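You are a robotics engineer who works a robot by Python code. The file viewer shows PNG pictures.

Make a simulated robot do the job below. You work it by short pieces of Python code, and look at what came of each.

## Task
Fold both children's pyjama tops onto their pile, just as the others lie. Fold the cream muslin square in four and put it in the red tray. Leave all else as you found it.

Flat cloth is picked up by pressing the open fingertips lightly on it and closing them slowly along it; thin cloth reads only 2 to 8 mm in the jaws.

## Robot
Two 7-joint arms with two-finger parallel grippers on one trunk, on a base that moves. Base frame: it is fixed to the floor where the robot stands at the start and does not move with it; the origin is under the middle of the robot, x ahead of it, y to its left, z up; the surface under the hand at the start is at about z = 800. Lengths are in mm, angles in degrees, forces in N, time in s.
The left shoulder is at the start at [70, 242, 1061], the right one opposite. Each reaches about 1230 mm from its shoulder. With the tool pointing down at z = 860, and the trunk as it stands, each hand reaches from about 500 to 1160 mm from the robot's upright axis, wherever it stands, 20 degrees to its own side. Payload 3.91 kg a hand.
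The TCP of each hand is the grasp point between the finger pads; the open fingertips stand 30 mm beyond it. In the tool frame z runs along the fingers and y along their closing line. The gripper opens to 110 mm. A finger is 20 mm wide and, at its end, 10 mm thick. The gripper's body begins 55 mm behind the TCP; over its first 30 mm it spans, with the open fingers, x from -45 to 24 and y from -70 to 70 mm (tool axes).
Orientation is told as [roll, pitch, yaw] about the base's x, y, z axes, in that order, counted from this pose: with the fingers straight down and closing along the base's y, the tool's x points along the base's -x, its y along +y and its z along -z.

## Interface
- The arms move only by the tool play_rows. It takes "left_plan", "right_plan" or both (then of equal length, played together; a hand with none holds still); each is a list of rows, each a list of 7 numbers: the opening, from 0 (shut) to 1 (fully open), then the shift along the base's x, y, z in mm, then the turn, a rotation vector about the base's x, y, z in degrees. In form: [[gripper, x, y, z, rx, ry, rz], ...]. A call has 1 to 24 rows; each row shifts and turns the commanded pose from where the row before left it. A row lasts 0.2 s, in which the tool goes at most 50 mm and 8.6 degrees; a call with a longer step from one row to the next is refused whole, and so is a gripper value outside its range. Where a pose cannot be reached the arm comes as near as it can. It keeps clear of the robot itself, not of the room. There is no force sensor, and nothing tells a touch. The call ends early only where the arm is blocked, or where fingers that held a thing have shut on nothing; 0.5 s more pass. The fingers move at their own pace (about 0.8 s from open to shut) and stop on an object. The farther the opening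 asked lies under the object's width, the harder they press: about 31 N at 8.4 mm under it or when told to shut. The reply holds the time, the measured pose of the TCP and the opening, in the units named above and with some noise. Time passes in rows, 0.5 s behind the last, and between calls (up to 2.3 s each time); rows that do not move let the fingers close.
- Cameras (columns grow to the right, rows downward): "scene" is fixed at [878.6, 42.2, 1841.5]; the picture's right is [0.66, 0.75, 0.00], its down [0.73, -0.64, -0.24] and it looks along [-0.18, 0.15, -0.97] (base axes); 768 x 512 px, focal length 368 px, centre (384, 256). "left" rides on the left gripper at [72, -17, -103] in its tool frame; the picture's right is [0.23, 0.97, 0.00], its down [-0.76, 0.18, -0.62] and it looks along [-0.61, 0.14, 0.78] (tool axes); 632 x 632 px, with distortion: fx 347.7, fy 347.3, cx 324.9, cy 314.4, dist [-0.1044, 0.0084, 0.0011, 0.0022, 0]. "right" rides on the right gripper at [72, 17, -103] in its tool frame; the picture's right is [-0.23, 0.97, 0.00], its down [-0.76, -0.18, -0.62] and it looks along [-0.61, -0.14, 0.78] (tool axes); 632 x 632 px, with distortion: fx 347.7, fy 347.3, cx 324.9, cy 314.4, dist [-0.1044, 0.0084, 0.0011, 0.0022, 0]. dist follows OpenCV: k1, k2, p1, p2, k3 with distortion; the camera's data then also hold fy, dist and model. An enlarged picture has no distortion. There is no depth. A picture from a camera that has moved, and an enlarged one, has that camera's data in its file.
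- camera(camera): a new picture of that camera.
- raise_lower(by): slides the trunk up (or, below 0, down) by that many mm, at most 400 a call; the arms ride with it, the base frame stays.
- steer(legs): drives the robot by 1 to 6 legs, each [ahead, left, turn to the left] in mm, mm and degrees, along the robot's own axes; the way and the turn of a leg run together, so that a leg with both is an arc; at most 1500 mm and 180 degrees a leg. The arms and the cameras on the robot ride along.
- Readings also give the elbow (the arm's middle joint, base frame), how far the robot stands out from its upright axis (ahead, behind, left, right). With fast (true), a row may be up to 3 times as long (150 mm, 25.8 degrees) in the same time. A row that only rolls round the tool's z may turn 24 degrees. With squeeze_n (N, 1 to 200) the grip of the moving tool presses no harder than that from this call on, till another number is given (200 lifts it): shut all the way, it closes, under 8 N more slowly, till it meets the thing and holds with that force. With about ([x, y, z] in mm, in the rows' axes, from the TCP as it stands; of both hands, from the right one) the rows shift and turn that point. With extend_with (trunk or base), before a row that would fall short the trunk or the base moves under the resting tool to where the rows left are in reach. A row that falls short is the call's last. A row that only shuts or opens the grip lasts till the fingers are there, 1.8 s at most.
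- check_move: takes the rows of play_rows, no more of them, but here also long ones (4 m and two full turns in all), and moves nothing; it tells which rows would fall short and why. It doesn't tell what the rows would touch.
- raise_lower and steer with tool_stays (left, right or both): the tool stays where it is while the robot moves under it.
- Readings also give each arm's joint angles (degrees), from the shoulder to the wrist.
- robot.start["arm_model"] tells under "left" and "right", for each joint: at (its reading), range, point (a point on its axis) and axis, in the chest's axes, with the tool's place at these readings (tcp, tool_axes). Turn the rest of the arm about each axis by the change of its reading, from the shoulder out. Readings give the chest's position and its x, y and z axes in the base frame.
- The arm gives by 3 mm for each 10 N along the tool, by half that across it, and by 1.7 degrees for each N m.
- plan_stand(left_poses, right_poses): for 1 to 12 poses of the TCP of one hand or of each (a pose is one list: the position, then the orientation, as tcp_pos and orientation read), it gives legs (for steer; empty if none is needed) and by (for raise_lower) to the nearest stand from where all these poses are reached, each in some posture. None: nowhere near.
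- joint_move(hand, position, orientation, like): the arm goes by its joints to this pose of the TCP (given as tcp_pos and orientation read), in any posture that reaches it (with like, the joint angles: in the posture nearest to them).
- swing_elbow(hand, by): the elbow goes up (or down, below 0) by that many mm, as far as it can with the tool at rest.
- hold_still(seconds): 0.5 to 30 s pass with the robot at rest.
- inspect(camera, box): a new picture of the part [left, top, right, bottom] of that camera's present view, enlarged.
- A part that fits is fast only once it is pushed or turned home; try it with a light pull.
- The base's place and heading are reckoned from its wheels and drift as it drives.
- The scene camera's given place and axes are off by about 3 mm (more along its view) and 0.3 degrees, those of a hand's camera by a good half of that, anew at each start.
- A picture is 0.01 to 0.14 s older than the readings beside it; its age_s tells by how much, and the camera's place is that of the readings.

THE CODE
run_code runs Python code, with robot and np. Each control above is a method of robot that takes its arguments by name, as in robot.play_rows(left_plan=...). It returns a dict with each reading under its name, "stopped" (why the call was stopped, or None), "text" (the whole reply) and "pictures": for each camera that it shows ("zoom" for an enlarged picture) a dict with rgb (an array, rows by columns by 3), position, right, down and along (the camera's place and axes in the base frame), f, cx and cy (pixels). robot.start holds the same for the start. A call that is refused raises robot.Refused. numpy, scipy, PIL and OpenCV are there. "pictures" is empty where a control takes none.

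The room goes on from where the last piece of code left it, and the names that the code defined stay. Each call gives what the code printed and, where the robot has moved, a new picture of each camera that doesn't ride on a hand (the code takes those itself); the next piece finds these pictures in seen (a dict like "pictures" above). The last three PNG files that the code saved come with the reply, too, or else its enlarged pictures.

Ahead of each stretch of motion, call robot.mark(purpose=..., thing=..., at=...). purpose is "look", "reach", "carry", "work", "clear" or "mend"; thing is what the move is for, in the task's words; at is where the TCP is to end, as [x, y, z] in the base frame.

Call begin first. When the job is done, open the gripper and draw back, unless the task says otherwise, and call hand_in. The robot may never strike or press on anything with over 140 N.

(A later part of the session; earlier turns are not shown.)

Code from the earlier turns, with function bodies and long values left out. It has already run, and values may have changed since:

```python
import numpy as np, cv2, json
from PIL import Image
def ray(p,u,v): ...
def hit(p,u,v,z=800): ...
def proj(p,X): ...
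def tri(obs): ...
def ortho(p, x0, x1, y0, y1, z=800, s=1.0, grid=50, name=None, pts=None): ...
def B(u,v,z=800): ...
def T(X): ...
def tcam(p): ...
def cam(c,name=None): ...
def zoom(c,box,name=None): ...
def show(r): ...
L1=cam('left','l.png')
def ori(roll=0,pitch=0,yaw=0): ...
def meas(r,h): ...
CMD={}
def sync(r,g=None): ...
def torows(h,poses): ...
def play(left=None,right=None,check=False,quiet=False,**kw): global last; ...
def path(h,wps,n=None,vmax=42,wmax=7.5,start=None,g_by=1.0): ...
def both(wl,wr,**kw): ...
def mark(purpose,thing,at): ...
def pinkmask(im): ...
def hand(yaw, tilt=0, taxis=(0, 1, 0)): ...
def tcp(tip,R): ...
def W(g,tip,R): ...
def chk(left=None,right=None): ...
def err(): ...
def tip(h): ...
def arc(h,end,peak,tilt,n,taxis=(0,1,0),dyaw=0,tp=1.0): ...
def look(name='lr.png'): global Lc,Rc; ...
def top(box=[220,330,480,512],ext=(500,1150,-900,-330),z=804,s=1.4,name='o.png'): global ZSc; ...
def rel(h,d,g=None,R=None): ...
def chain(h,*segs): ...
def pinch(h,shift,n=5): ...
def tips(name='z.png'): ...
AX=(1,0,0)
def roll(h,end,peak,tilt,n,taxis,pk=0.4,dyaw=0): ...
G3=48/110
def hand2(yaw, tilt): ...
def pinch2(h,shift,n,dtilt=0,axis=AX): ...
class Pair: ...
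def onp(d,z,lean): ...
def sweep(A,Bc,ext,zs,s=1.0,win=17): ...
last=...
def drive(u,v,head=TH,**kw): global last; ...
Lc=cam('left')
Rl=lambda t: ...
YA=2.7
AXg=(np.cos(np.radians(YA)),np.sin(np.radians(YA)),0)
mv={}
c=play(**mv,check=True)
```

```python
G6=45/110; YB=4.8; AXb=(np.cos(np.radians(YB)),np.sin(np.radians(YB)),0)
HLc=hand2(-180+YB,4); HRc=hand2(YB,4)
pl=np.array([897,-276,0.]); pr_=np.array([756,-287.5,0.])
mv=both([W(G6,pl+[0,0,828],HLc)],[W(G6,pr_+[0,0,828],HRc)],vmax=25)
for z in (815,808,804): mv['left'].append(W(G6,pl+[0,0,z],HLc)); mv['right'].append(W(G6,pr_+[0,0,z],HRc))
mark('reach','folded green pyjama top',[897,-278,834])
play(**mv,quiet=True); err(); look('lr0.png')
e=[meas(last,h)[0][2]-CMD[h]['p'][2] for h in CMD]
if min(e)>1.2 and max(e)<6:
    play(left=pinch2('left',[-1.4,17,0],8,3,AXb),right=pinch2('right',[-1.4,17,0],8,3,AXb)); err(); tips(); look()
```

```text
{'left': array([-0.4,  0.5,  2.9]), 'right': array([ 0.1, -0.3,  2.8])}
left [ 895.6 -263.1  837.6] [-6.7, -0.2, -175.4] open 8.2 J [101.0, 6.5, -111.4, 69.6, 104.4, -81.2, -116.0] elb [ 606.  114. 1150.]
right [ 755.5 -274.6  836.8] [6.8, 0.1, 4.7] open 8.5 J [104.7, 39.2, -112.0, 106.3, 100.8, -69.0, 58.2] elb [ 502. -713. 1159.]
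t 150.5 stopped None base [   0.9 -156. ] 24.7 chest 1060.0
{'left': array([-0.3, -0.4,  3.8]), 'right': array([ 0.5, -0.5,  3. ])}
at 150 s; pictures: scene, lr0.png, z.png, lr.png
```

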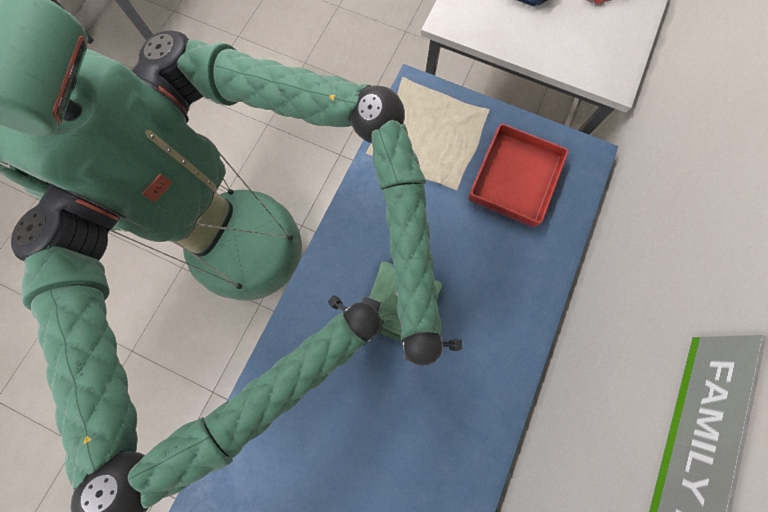

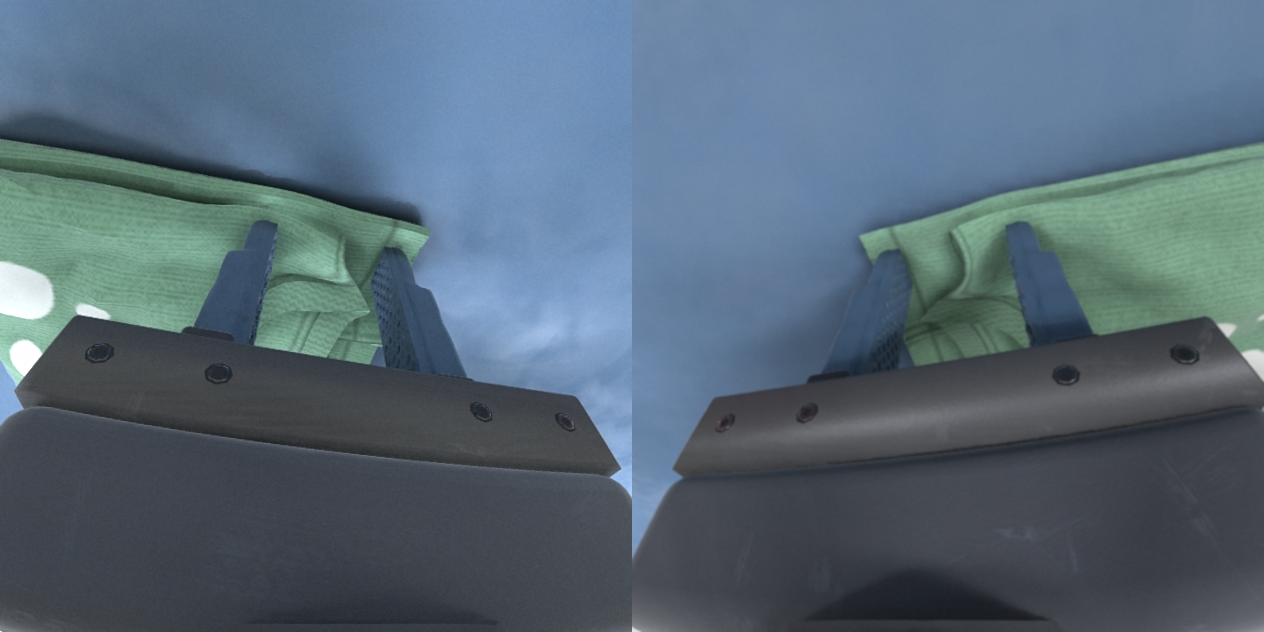

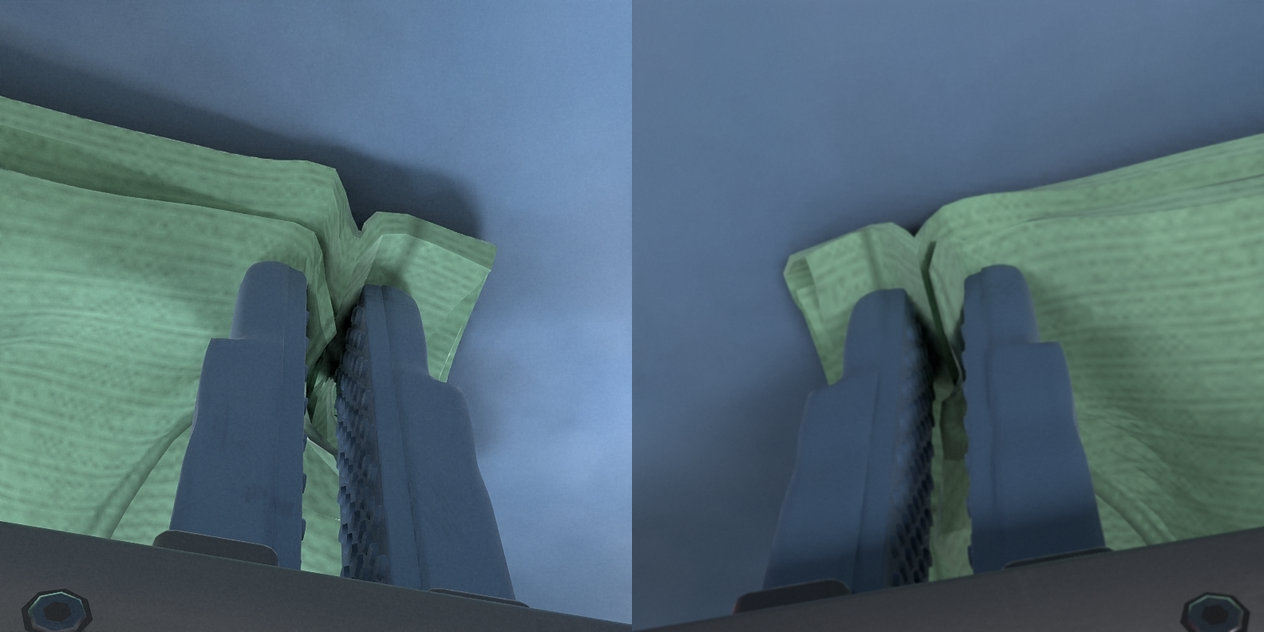

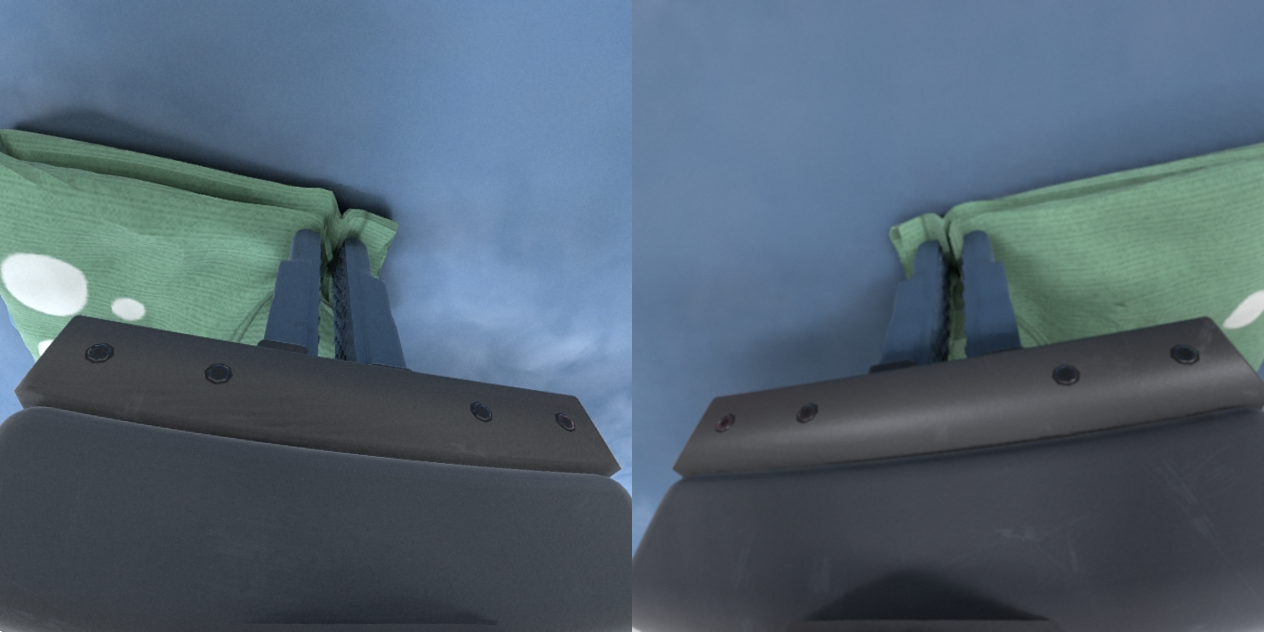

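```python
pp=Pair(7); print(pp.mid,pp.head,pp.half)
mv=pp.plan([[822,-248,870,pp.head,4],[815,-236,950,pp.head+4,0],[785,-255,1030,pp.head+28,0],[700,-330,1068,6,0]])
c=play(**mv,check=True)
if 'every row' in c['text']:
    mark('carry','folded green pyjama top to the pile',[755,-925,895])
    play(**mv); pp.done(); look(); zoom('scene',[280,240,440,400],'zs.png')
```

```text
[ 825.1  -264.75  804.  ] -85.33726066374535 70.73409715264626
left 22 max step 29.3 6.3
right 22 max step 29.3 6.3
every row is in reach
left [ 692.9 -259.  1097.7] [-0.4, -0.2, -83.9] open 6.8 J [129.2, 15.5, -112.4, 98.1, 126.7, -76.7, -13.3] elb [ 491.  199. 1385.]
right [ 707.8 -400.7 1097.6] [-0.1, 0.0, 96.3] open 6.8 J [116.4, 51.3, -97.4, 108.9, 109.2, -97.0, -38.5] elb [ 403. -797. 1220.]
t 155.1 stopped None base [   0.9 -156. ] 24.7 chest 1060.3
at 156 s; pictures: scene, lr.png, zs.png
```

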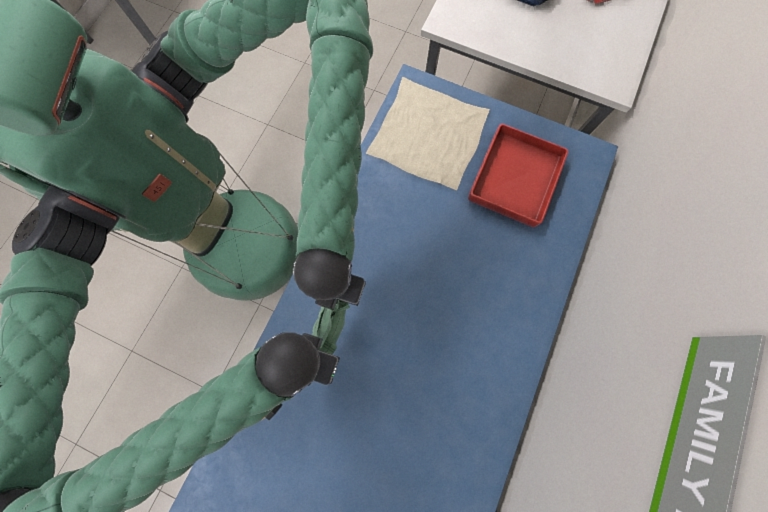

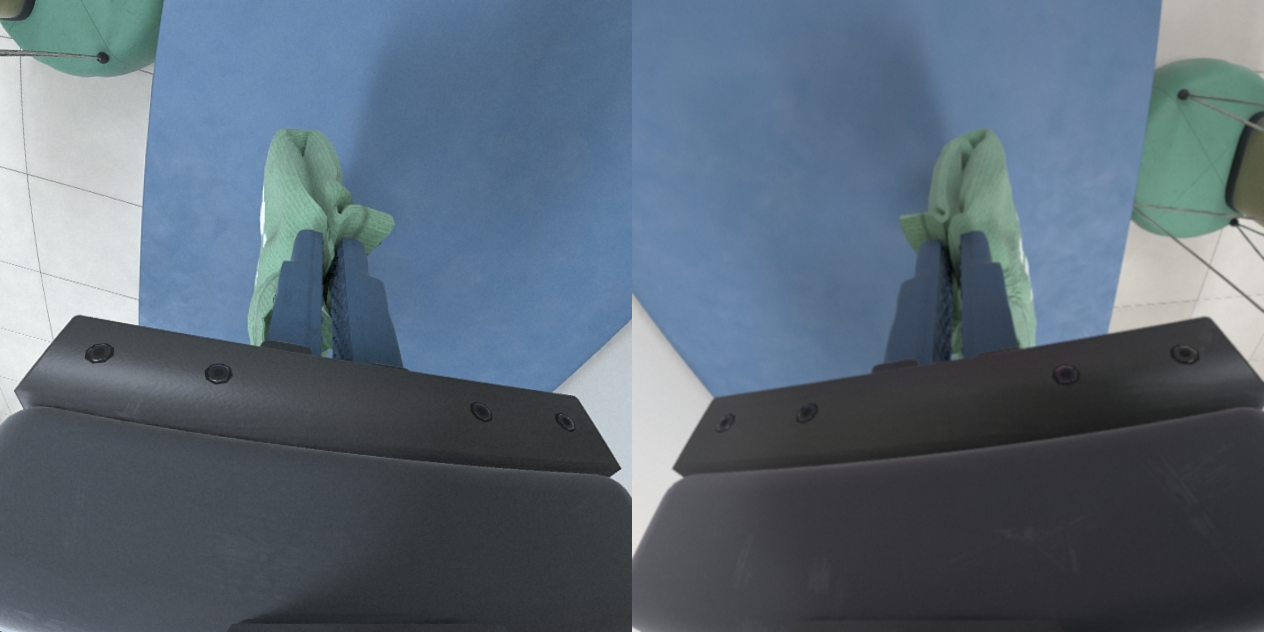

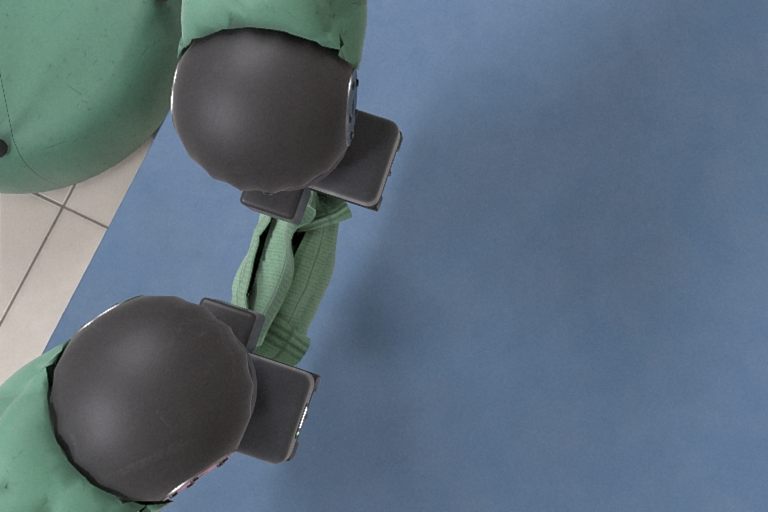

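```python
drive(-119,-830,24.7)
last=robot.hold_still(seconds=0.5); sync(last); show(last)
pp=Pair(0); print(pp.mid,pp.head,pp.half)
look()
a=ortho(Lc,500,860,-1130,-860,z=865,s=2,grid=20); b=ortho(Rc,500,860,-1130,-860,z=865,s=2,grid=20)
Image.fromarray(np.hstack([a,b])).save('o2.png')
```

```text
left [ 566.  -940.9 1097.9] [-0.5, -0.2, -84.3] open 6.8 J [129.2, 15.5, -112.3, 98.1, 126.7, -76.7, -13.4] elb [ 366. -482. 1385.]
right [  579.7 -1082.5  1097.5] [-0.1, 0.1, 95.8] open 6.8 J [116.4, 51.3, -97.4, 108.9, 109.2, -97.0, -38.3] elb [  273. -1478.  1220.]
t 160.2 stopped None base [-125.  -831.8] 24.5 chest 1060.2
left [ 565.6 -941.8 1098.1] [-0.4, -0.2, -84.3] open 6.8 J [129.2, 15.5, -112.3, 98.1, 126.7, -76.7, -13.3] elb [ 366. -482. 1385.]
right [  579.3 -1083.3  1097.5] [-0.1, 0.0, 95.8] open 6.8 J [116.4, 51.3, -97.4, 108.9, 109.2, -97.0, -38.4] elb [  273. -1478.  1220.]
t 160.8 stopped None base [-125.  -831.5] 24.5 chest 1060.3
[  572.37826113 -1012.61361994  1067.80047977] 5.66038341080295 71.01490554288584
at 161 s; pictures: scene, lr.png, o2.png
```

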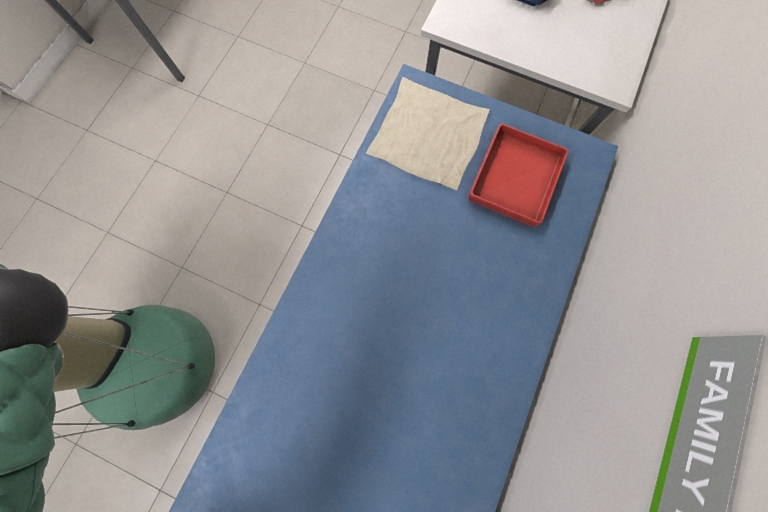

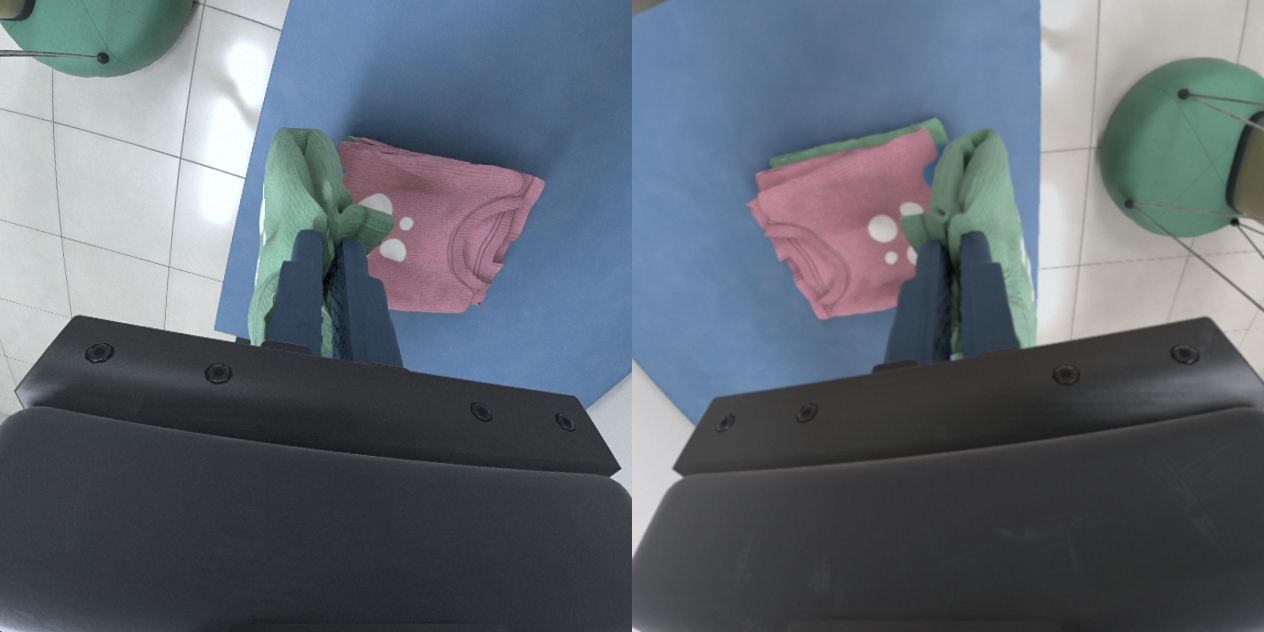

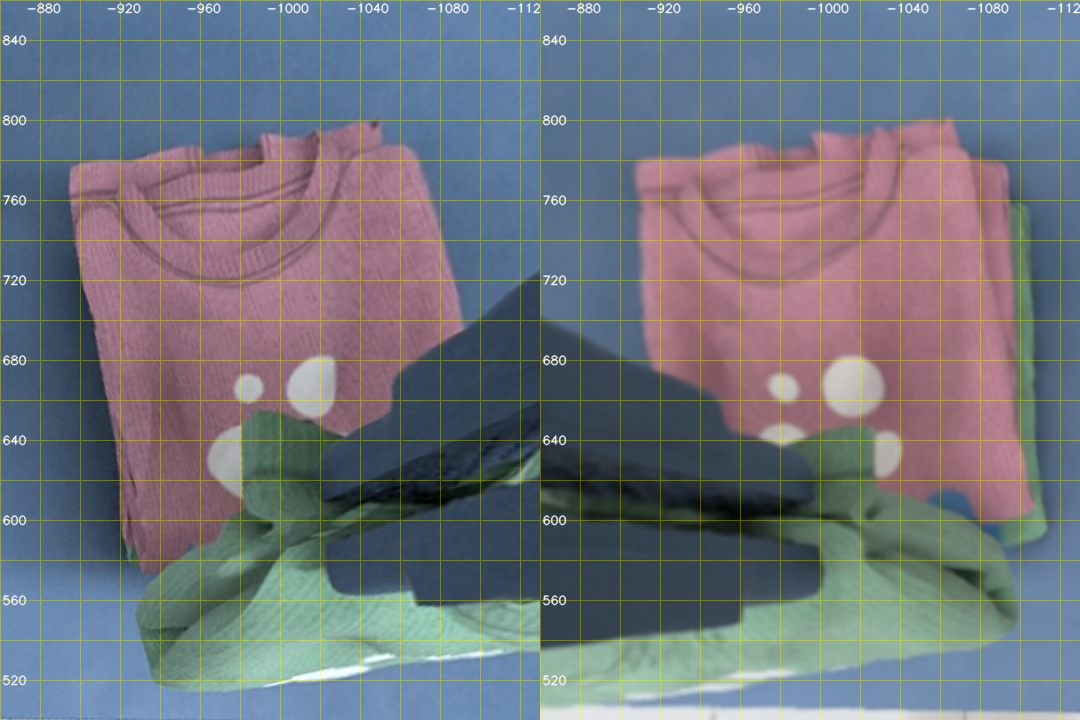

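```python
PH=6.0; PD=np.array([np.cos(np.radians(PH)),np.sin(np.radians(PH))]); PF=np.array([592,-1013.])
mv=pp.plan([onp(35,1024,2),onp(88,991,8),onp(132,946,14),onp(158,901,17),onp(165,876,16)],vmax=22)
c=play(**mv,check=True)
if 'every row' in c['text']:
    play(**mv); pp.done(); err(); look(); tips()
    a=ortho(Lc,540,860,-1130,-860,z=865,s=2,grid=20); b=ortho(Rc,540,860,-1130,-860,z=865,s=2,grid=20)
    Image.fromarray(np.hstack([a,b])).save('o2.png')
```

```text
left 15 max step 22.9 2.4
right 15 max step 22.9 2.4
every row is in reach
left [ 757.  -923.6  904.7] [-16.6, -0.2, -83.9] open 6.5 J [106.9, 7.9, -116.3, 66.3, 129.3, -84.7, -34.7] elb [ 467. -553. 1203.]
right [  770.8 -1066.3   905.6] [16.0, 0.1, 96.1] open 6.5 J [100.6, 33.9, -103.6, 75.7, 108.8, -97.7, -55.8] elb [  405. -1350.  1139.]
t 165.5 stopped None base [-125.  -831.4] 24.5 chest 1060.1
{'left': array([-0. ,  0.6, -0.1]), 'right': array([-0.9, -0.8,  0.7])}
at 166 s; pictures: scene, lr.png, z.png, o2.png
```

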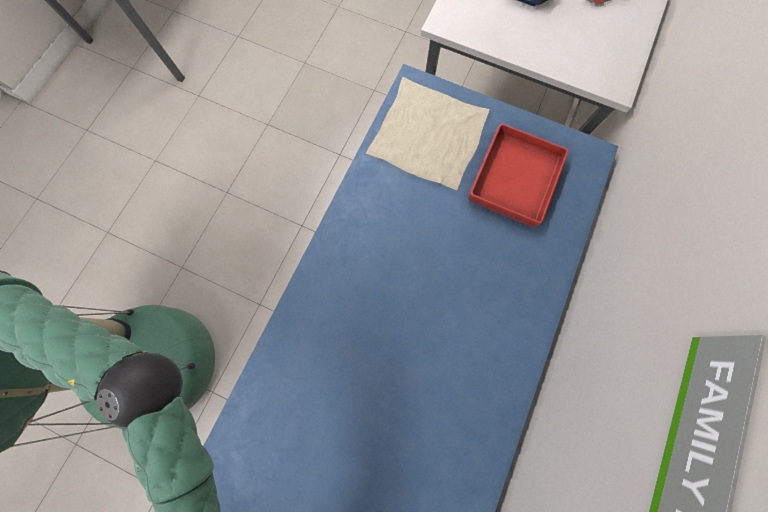

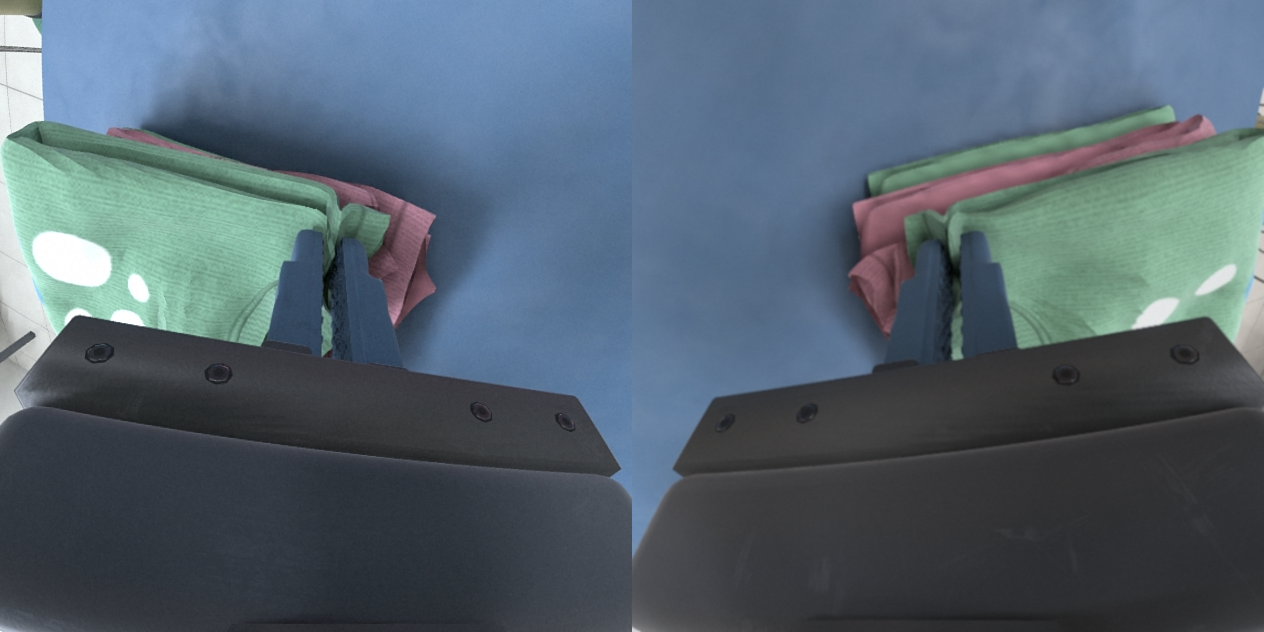

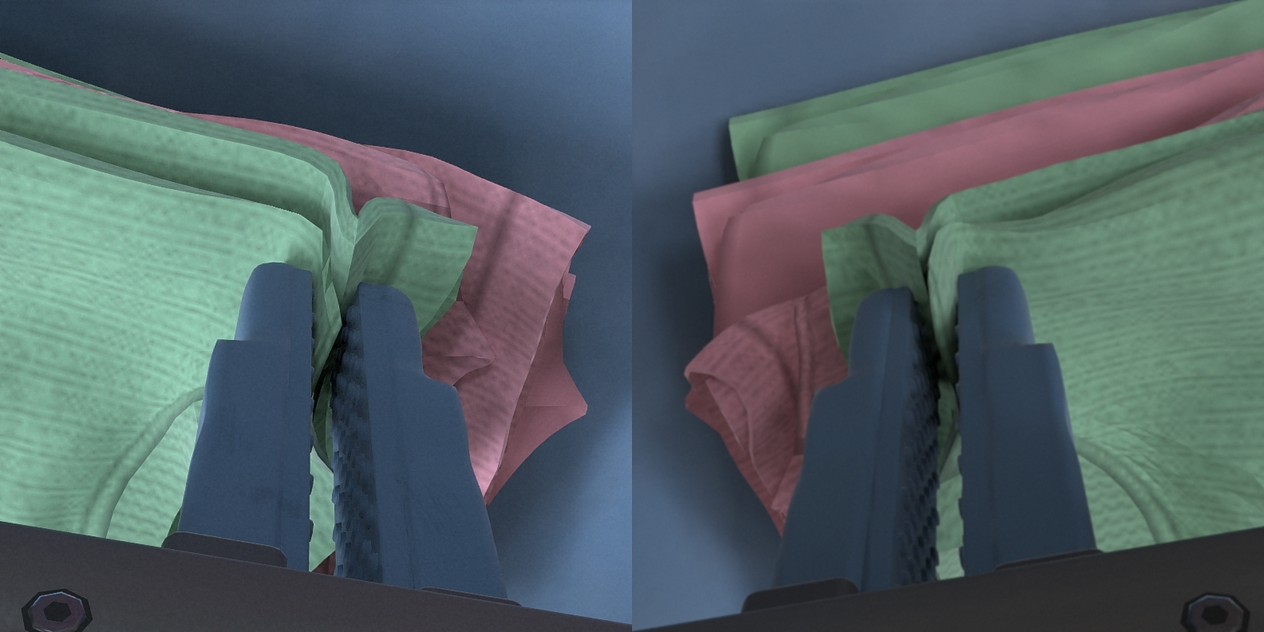

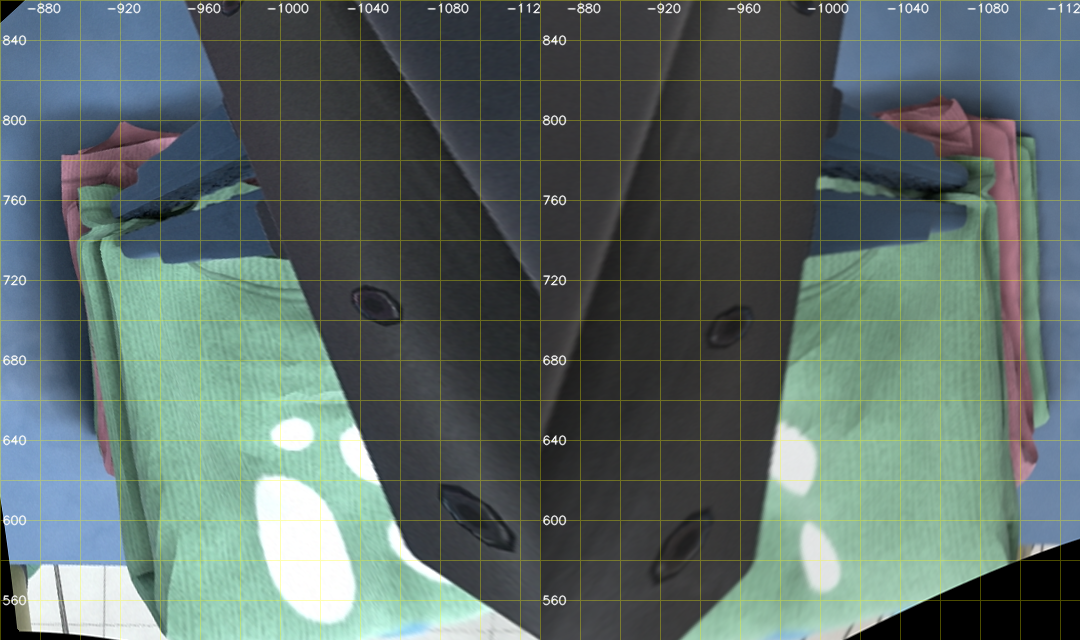

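```python
for z in (870,880,890,900): print(z,'L top',np.round(hit(Lc,3,143,z)),'L bot',np.round(hit(Lc,38,122,z)),'R',np.round(hit(Rc,625,129,z)),'small',np.round(hit(Lc,138,287,z)))
for z in (835,845,855): print(z,'pink L',np.round(hit(Lc,107,132,z)),'pink R',np.round(hit(Rc,574,116,z)))
print('pile tip',np.round(hit(Lc,436,291,827)),'pile corner R',np.round(hit(Rc,221,205,825)))
H,Q=sweep(zoom('left',[0,130,300,430]),zoom('right',[332,100,632,400]),(560,740,-1100,-910),np.arange(860,920,1.0),win=17)
for i in range(10,180,12): print(740-i,[int(H[i,j]) if Q[i,j]>0.5 else 0 for j in range(30,170,15)])
```

```text
870 L top [ 546. -944.  870.] L bot [ 579. -923.  870.] R [  592. -1099.   870.] small [  647. -1000.   870.]
880 L top [ 561. -937.  880.] L bot [ 592. -917.  880.] R [  606. -1102.   880.] small [ 656. -989.  880.]
890 L top [ 577. -930.  890.] L bot [ 606. -912.  890.] R [  621. -1105.   890.] small [ 664. -978.  890.]
900 L top [ 593. -923.  900.] L bot [ 619. -907.  900.] R [  635. -1108.   900.] small [ 672. -967.  900.]
835 pink L [ 593. -930.  835.] pink R [  592. -1101.   835.]
845 pink L [ 603. -925.  845.] pink R [  603. -1103.   845.]
855 pink L [ 613. -920.  855.] pink R [  615. -1105.   855.]
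pile tip [ 810. -941.  827.] pile corner R [  802. -1085.   825.]
730 [0, 0, 0, 0, 860, 0, 0, 0, 0, 890]
718 [865, 876, 0, 0, 913, 0, 894, 889, 0, 0]
706 [892, 0, 0, 0, 906, 0, 895, 887, 894, 906]
694 [894, 0, 0, 889, 919, 896, 894, 893, 897, 911]
682 [0, 0, 0, 0, 919, 0, 903, 903, 875, 0]
670 [906, 867, 0, 0, 0, 903, 904, 0, 0, 0]
658 [906, 875, 877, 874, 877, 885, 888, 908, 912, 870]
646 [862, 898, 0, 874, 889, 888, 885, 908, 876, 876]
634 [863, 0, 874, 0, 0, 871, 889, 0, 0, 872]
622 [895, 0, 873, 872, 914, 879, 888, 889, 0, 0]
610 [891, 0, 874, 874, 914, 910, 0, 0, 0, 0]
598 [0, 0, 876, 906, 915, 877, 876, 0, 0, 0]
586 [0, 889, 0, 866, 866, 0, 877, 888, 0, 0]
574 [0, 0, 862, 866, 866, 0, 0, 0, 0, 0]
562 [0, 881, 880, 866, 910, 897, 864, 0, 0, 0]
at 168 s; pictures: 316_zoom.png, 317_zoom.png
```

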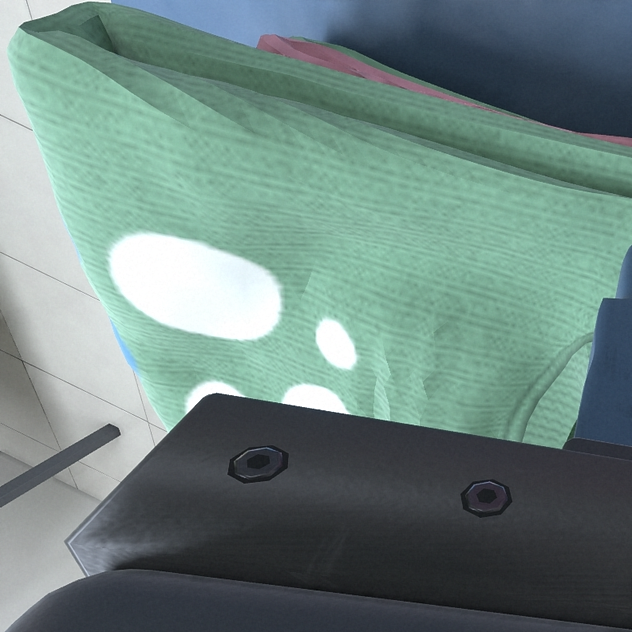

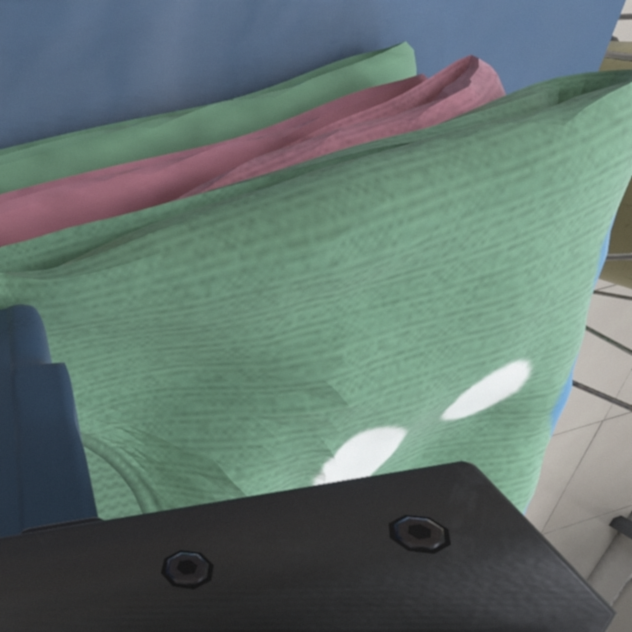

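```python
st=[onp(166,871,14),onp(167,867,12)]+[onp(167+4.2*k,867-0.4*k,12) for k in range(1,6)]+[onp(189,865,12),onp(191,875,12),onp(194,895,12),onp(196,925,12),onp(196,952,11),onp(196,968,10),onp(196,973,10)]
gs=[0,0,0.0,0.14,0.22,0.30,0.38,0.45,0.47,0.47,0.47,0.47,0.47,0.47]
mv=pp.poses(st)
for h in mv: mv[h]=[(g,p,R) for g,(_,p,R) in zip(gs,mv[h])]
c=play(**mv,check=True)
if 'every row' in c['text']:
    mark('clear','folded green pyjama top',[785,-920,1000])
    play(**mv); look()
    a=ortho(Lc,540,860,-1130,-860,z=880,s=2,grid=20); b=ortho(Rc,540,860,-1130,-860,z=880,s=2,grid=20)
    Image.fromarray(np.hstack([a,b])).save('o2.png')
    A=zoom('left',[80,100,420,440]); Bz=zoom('right',[220,70,560,410]); Image.fromarray(np.hstack([A['rgb'],Bz['rgb']])).save('z.png')
```

```text
left 14 max step 30.1 2.0
right 14 max step 30.1 2.0
every row is in reach
left [ 784.3 -923.3 1002.7] [-10.5, -0.4, -84.1] open 52.0 J [112.5, 6.8, -115.4, 62.5, 128.7, -87.3, -36.2] elb [ 452. -564. 1253.]
right [  799.1 -1064.   1002.6] [10.0, 0.2, 96.0] open 52.7 J [105.5, 32.4, -101.2, 72.0, 108.0, -99.5, -57.3] elb [  403. -1337.  1182.]
t 174.7 stopped None base [-125.  -831.4] 24.5 chest 1060.2
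at 175 s; pictures: scene, lr.png, o2.png, z.png
```

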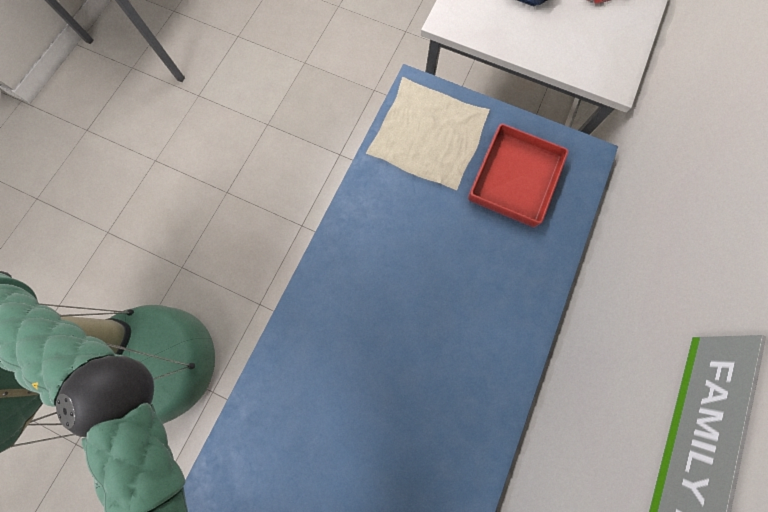

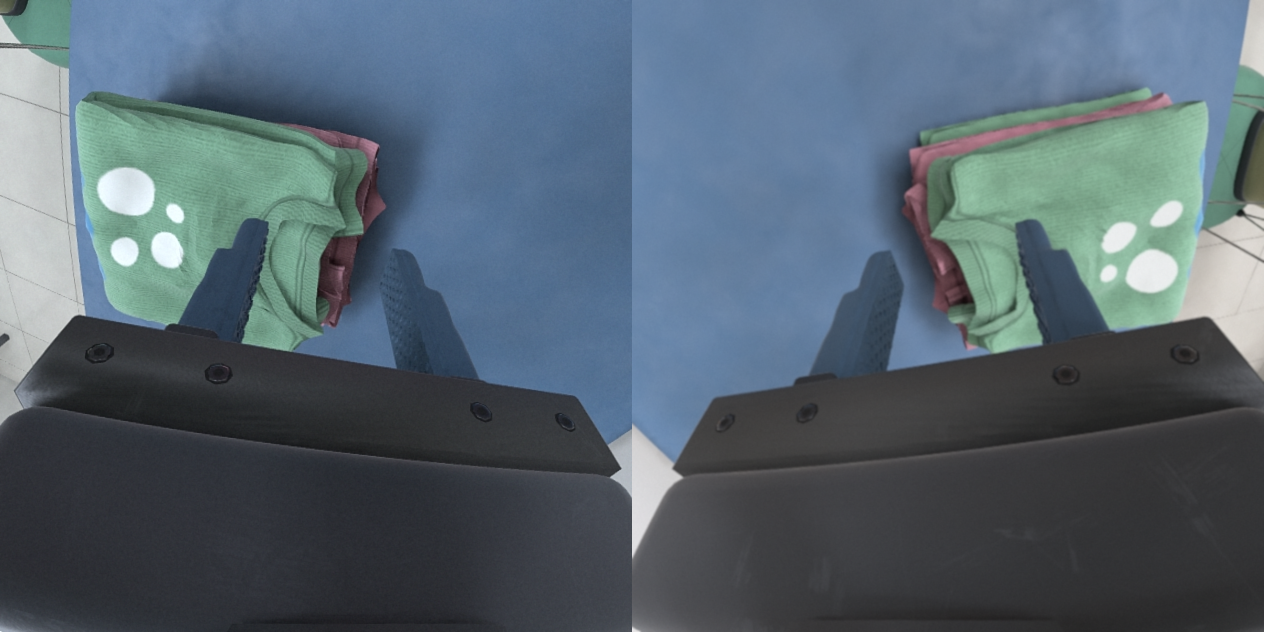

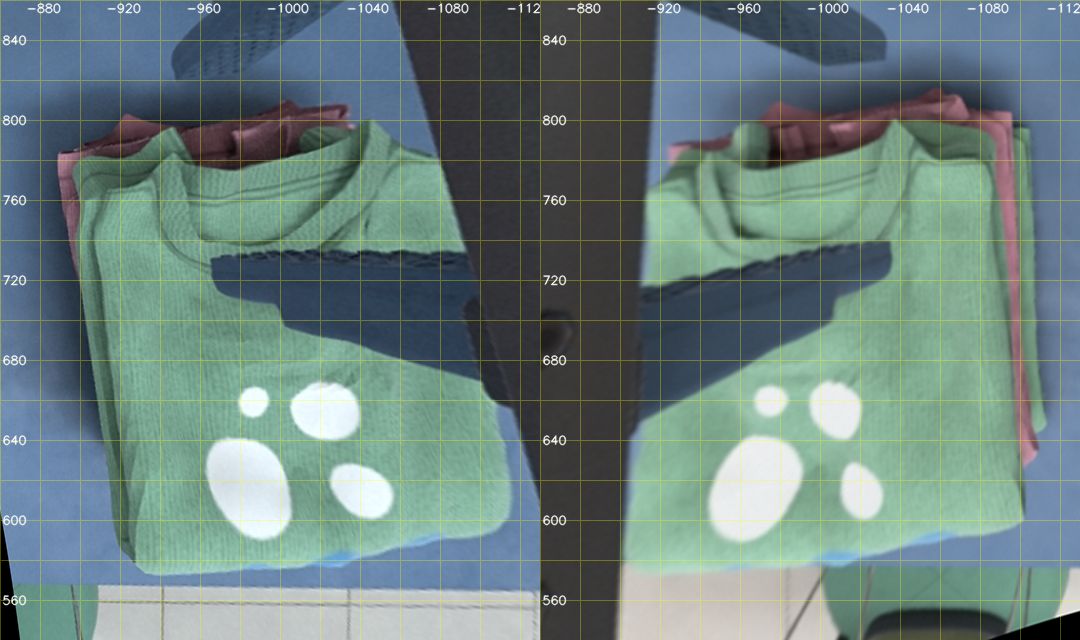

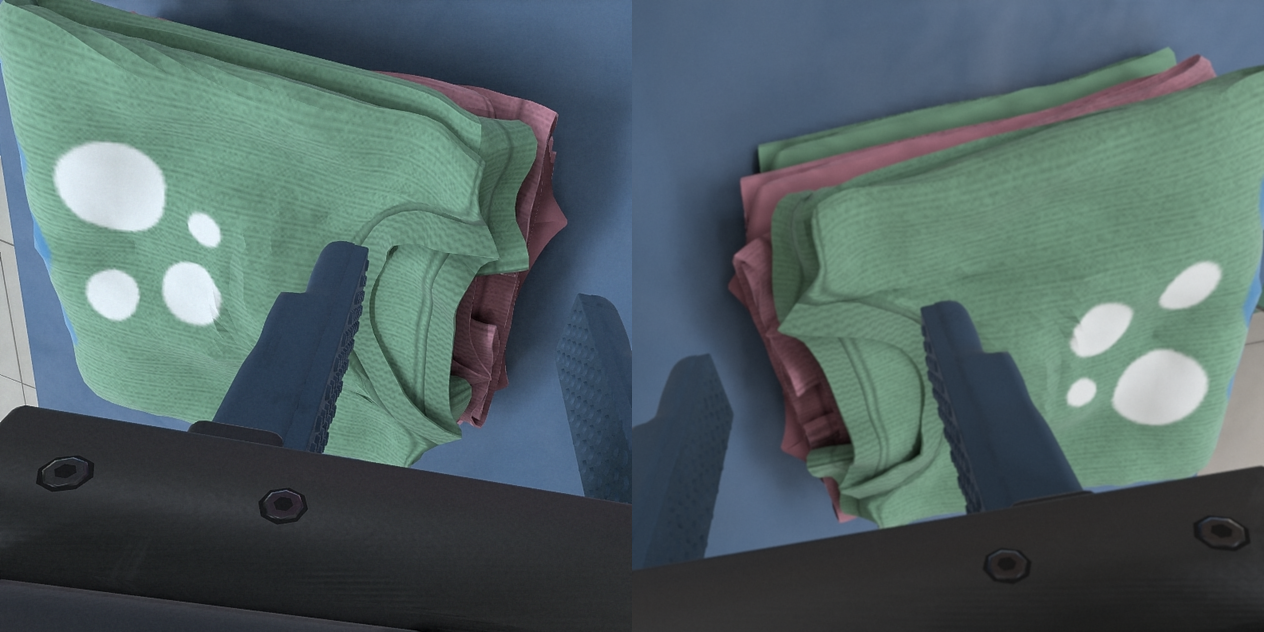

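```python
A=zoom('left',[60,70,420,430]); Bz=zoom('right',[240,50,600,410])
H,Q=sweep(A,Bz,(580,820,-1110,-890),np.arange(850,925,1.0),win=17)
print('v  ',[-890-j for j in range(30,200,15)])
for i in range(15,240,12): print(820-i,[int(H[i,j]) if Q[i,j]>0.5 else 0 for j in range(30,200,15)])
print('dots',tri([(Lc,175,213),(Rc,477,273)]),tri([(Lc,126,191),(Rc,520,271)]),tri([(Lc,124,251),(Rc,534,214)]),tri([(Lc,167,250),(Rc,487,237)]))
print('collar tips',tri([(Lc,345,226),(Rc,331,329)]),tri([(Lc,323,335),(Rc,298,236)]))
ZM2=zoom('scene',[355,60,585,235]); ortho(ZM2,470,1150,100,560,z=801,s=1.5,name='o.png');
```

```text
v   [-920, -935, -950, -965, -980, -995, -1010, -1025, -1040, -1055, -1070, -1085]
805 [905, 867, 865, 888, 850, 856, 852, 0, 0, 0, 880, 0]
793 [0, 0, 865, 882, 879, 855, 876, 881, 0, 902, 900, 863]
781 [0, 0, 0, 883, 880, 879, 879, 880, 0, 0, 0, 0]
769 [0, 882, 883, 883, 882, 878, 876, 0, 0, 886, 878, 880]
757 [882, 902, 868, 880, 878, 874, 875, 859, 898, 882, 881, 882]
745 [880, 878, 866, 879, 872, 874, 874, 876, 0, 924, 0, 885]
733 [878, 0, 0, 874, 872, 924, 924, 911, 916, 0, 0, 0]
721 [0, 0, 918, 899, 871, 864, 856, 877, 0, 0, 0, 910]
709 [910, 0, 0, 0, 878, 850, 0, 0, 0, 920, 0, 0]
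697 [912, 0, 921, 923, 875, 0, 0, 0, 0, 902, 0, 882]
685 [920, 0, 0, 916, 858, 895, 893, 894, 0, 0, 0, 0]
673 [0, 923, 0, 919, 889, 889, 891, 894, 911, 864, 0, 0]
661 [0, 919, 0, 889, 889, 866, 889, 895, 895, 0, 862, 891]
649 [893, 920, 888, 887, 887, 887, 887, 896, 897, 896, 861, 856]
637 [895, 921, 891, 888, 887, 887, 891, 892, 897, 902, 0, 854]
625 [896, 899, 896, 0, 902, 891, 892, 893, 899, 909, 906, 898]
613 [899, 899, 899, 900, 903, 901, 894, 894, 901, 905, 893, 891]
601 [866, 899, 899, 899, 903, 899, 893, 901, 900, 901, 902, 878]
589 [865, 892, 894, 895, 888, 0, 886, 859, 896, 893, 890, 888]
dots (array([ 664.36603882, -981.20824321,  888.65095175]), [0.3, 0.3]) (array([ 625.98246506, -976.67498709,  891.67608504]), [0.5, 0.5]) (array([  626.29359143, -1027.60168121,   894.53746918]), [0.9, 0.9]) (array([  661.62404013, -1013.65067373,   891.11671641]), [0.5, 0.5])
collar tips (array([ 785.57138984, -946.8620594 ,  877.99150774]), [2.1, 2.1]) (array([  800.98833938, -1039.970612  ,   887.37186112]), [0.1, 0.1])
at 175 s; pictures: o.png
```

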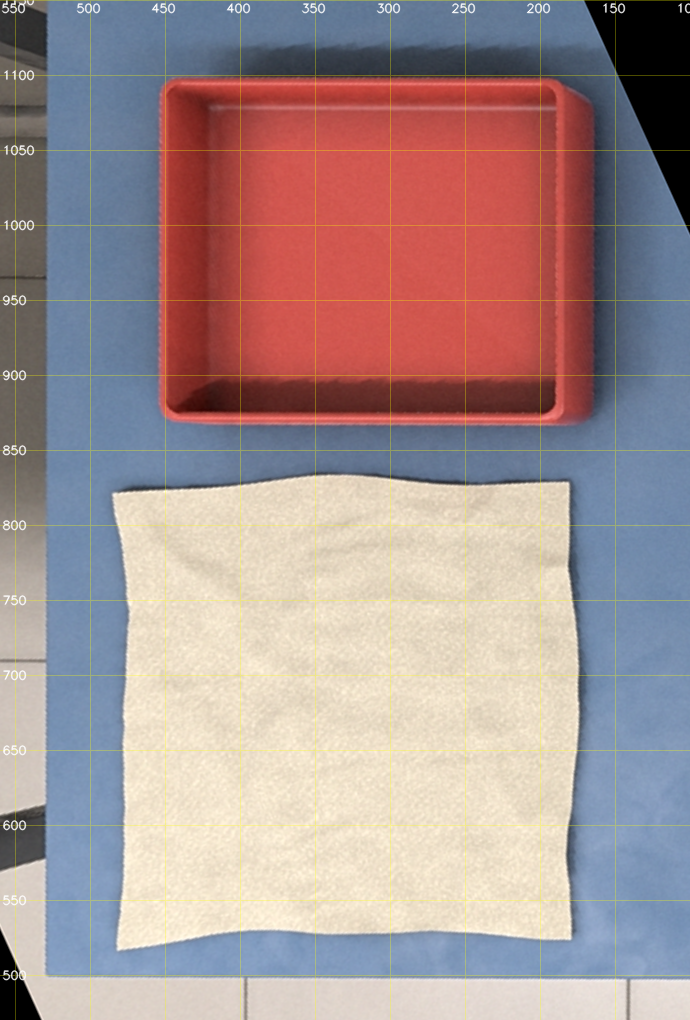

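```python
S2=cam('scene')
print('legs on floor',np.round(hit(S2,183,80,0)),np.round(hit(S2,90,41,0)),'white table leg',np.round(hit(S2,430,75,0)),np.round(hit(S2,421,30,750)),np.round(hit(S2,630,110,750)))
print('rack foot from L1',np.round(hit(L1,525,165,0)),np.round(hit(L1,580,182,0)))
ortho(S2,-900,900,-300,1800,z=0,s=0.5,grid=100,name='o.png');
```

```text
legs on floor [-868.  558.   -0.] [-1520.   562.     0.] white table leg [ 429. 1181.    0.] [485. 728. 750.] [1255.  718.  750.]
rack foot from L1 [565. 495.   0.] [560. 718.   0.]
at 175 s; pictures: o.png
```

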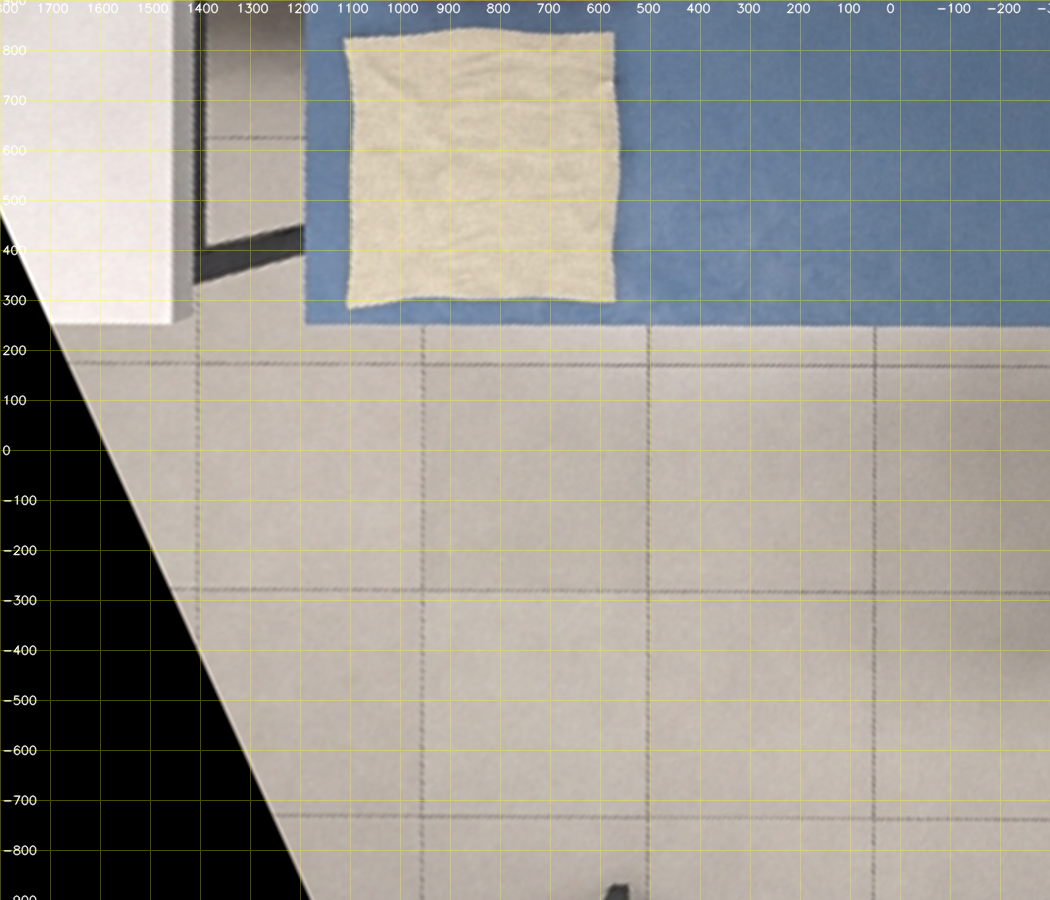

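```python
bu,bv=T([*last['robot x, y, heading'][:2],0])[:2]
def test(u0,v0):
    o=np.array([bu-u0,bv-v0,0]); w=lambda g,p,R: W(g,np.array(p,float)+o,R)
    L=[w(.3,[820,400,900],hand(-90)),w(.3,[808,470,800],hand(-90)),w(0,[690,470,880],hand(-90,-25)),w(0,[560,468,822],hand(-90,-48)),w(.3,[520,468,835],hand(-90,-45)),
       w(.3,[620,468,880],hand(-135,-10)),w(.3,[665,466,800],hand(-180)),w(0,[665,340,880],hand(-180,25,AX)),w(0,[665,222,822],hand(-180,50,AX)),w(.3,[665,170,840],hand(-180,45,AX)),w(.3,[665,205,800],hand(-180)),
       w(0,[665,230,960],hand(-175)),w(0,[800,300,980],hand(-130)),w(0,[900,360,940],hand(-90)),w(0,[1015,360,815],hand(-90,10))]
    R=[w(.3,[820,150,900],hand(90)),w(.3,[815,203,800],hand(90)),w(0,[690,203,880],hand(90,-25)),w(0,[566,203,822],hand(90,-48)),w(.3,[526,203,835],hand(90,-45)),
       w(.3,[520,350,880],hand(45,-10)),w(.3,[545,466,800],hand(0)),w(0,[545,340,880],hand(0,25,AX)),w(0,[545,222,822],hand(0,50,AX)),w(.3,[545,170,840],hand(0,45,AX)),w(.3,[545,205,800],hand(0)),
       w(0,[545,220,960],hand(5)),w(0,[723,208,980],hand(50)),w(0,[900,240,940],hand(90)),w(0,[1015,240,815],hand(90,10))]
    print(u0,v0,end=': '); chk(left=L,right=R)
for u0,v0 in [(-20,300),(-50,300),(-80,300),(-120,300),(-50,350)]: test(u0,v0)
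```

```text
-20 300: left hand would fall short: row 4, 5, 6 (row 4: joint 4 at its end (1 is at the shoulder); short by 31.0 mm and 5.0 degrees; another posture of the arm reaches the last pose; with extend_with the robot looks for a place from which the rows are in reach)
right hand would fall short: row 4, 5, 6 (row 4: joint 4 at its end (1 is at the shoulder); short by 4.0 mm and 1.0 degrees; the last pose is in reach with the trunk moved by 100.0 mm; with extend_with the robot looks for a place from which the rows are in reach)
-50 300: left hand would fall short: row 4, 5, 6, 15 (row 4: joint 4 at its end (1 is at the shoulder); short by 4.0 mm and 1.0 degrees; no clear posture reaches the last pose from here; it does with the base 100.0 mm ahead and 0.0 to the left; it does with the tool turned by [12.0, -27.0, 0.0] degrees about the base axes; with extend_with the robot looks for a place from which the rows are in reach)
right hand would fall short: row 5, 15 (row 5: joint 4 at its end (1 is at the shoulder); short by 12.0 mm and 1.0 degrees; no clear posture reaches the last pose from here; it does with the base 71.0 mm ahead and 71.0 to the left; it does with the tool turned by [28.0, -11.0, -4.0] degrees about the base axes; with extend_with the robot looks for a place from which the rows are in reach)
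-80 300: left hand would fall short: row 5, 15 (row 5: joint 4 at its end (1 is at the shoulder); short by 12.0 mm and 1.0 degrees; no clear posture reaches the last pose from here; it does with the base 200.0 mm ahead and 0.0 to the left; with extend_with the robot looks for a place from which the rows are in reach)
right hand would fall short: row 15 (row 15: the arm is stretched; short by 41.0 mm and 2.0 degrees; no clear posture reaches the last pose from here; it does with the base 141.0 mm ahead and 141.0 to the left; with extend_with the robot looks for a place from which the rows are in reach)
-120 300: left hand would fall short: row 15 (row 15: the arm is stretched; short by 84.0 mm and 4.0 degrees; no clear posture reaches the last pose from here; it does with the base 200.0 mm ahead and 0.0 to the left; with extend_with the robot looks for a place from which the rows are in reach)
right hand would fall short: row 15 (row 15: the arm is stretched; short by 87.0 mm and 5.0 degrees; no clear posture reaches the last pose from here; it does with the base 141.0 mm ahead and 141.0 to the left; with extend_with the robot looks for a place from which the rows are in reach)
-50 350: left hand would fall short: row 5, 6, 15 (row 5: joint 4 at its end (1 is at the shoulder); short by 31.0 mm and 2.0 degrees; no clear posture reaches the last pose from here; it does with the base 100.0 mm ahead and 0.0 to the left; it does with the tool turned by [12.0, -27.0, 0.0] degrees about the base axes; with extend_with the robot looks for a place from which the rows are in reach)
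right hand would fall short: row 5, 6 (row 5: joint 4 at its end (1 is at the shoulder); short by 31.0 mm and 2.0 degrees; another posture of the arm reaches the last pose; with extend_with the robot looks for a place from which the rows are in reach)
at 175 s; pictures: scene
```

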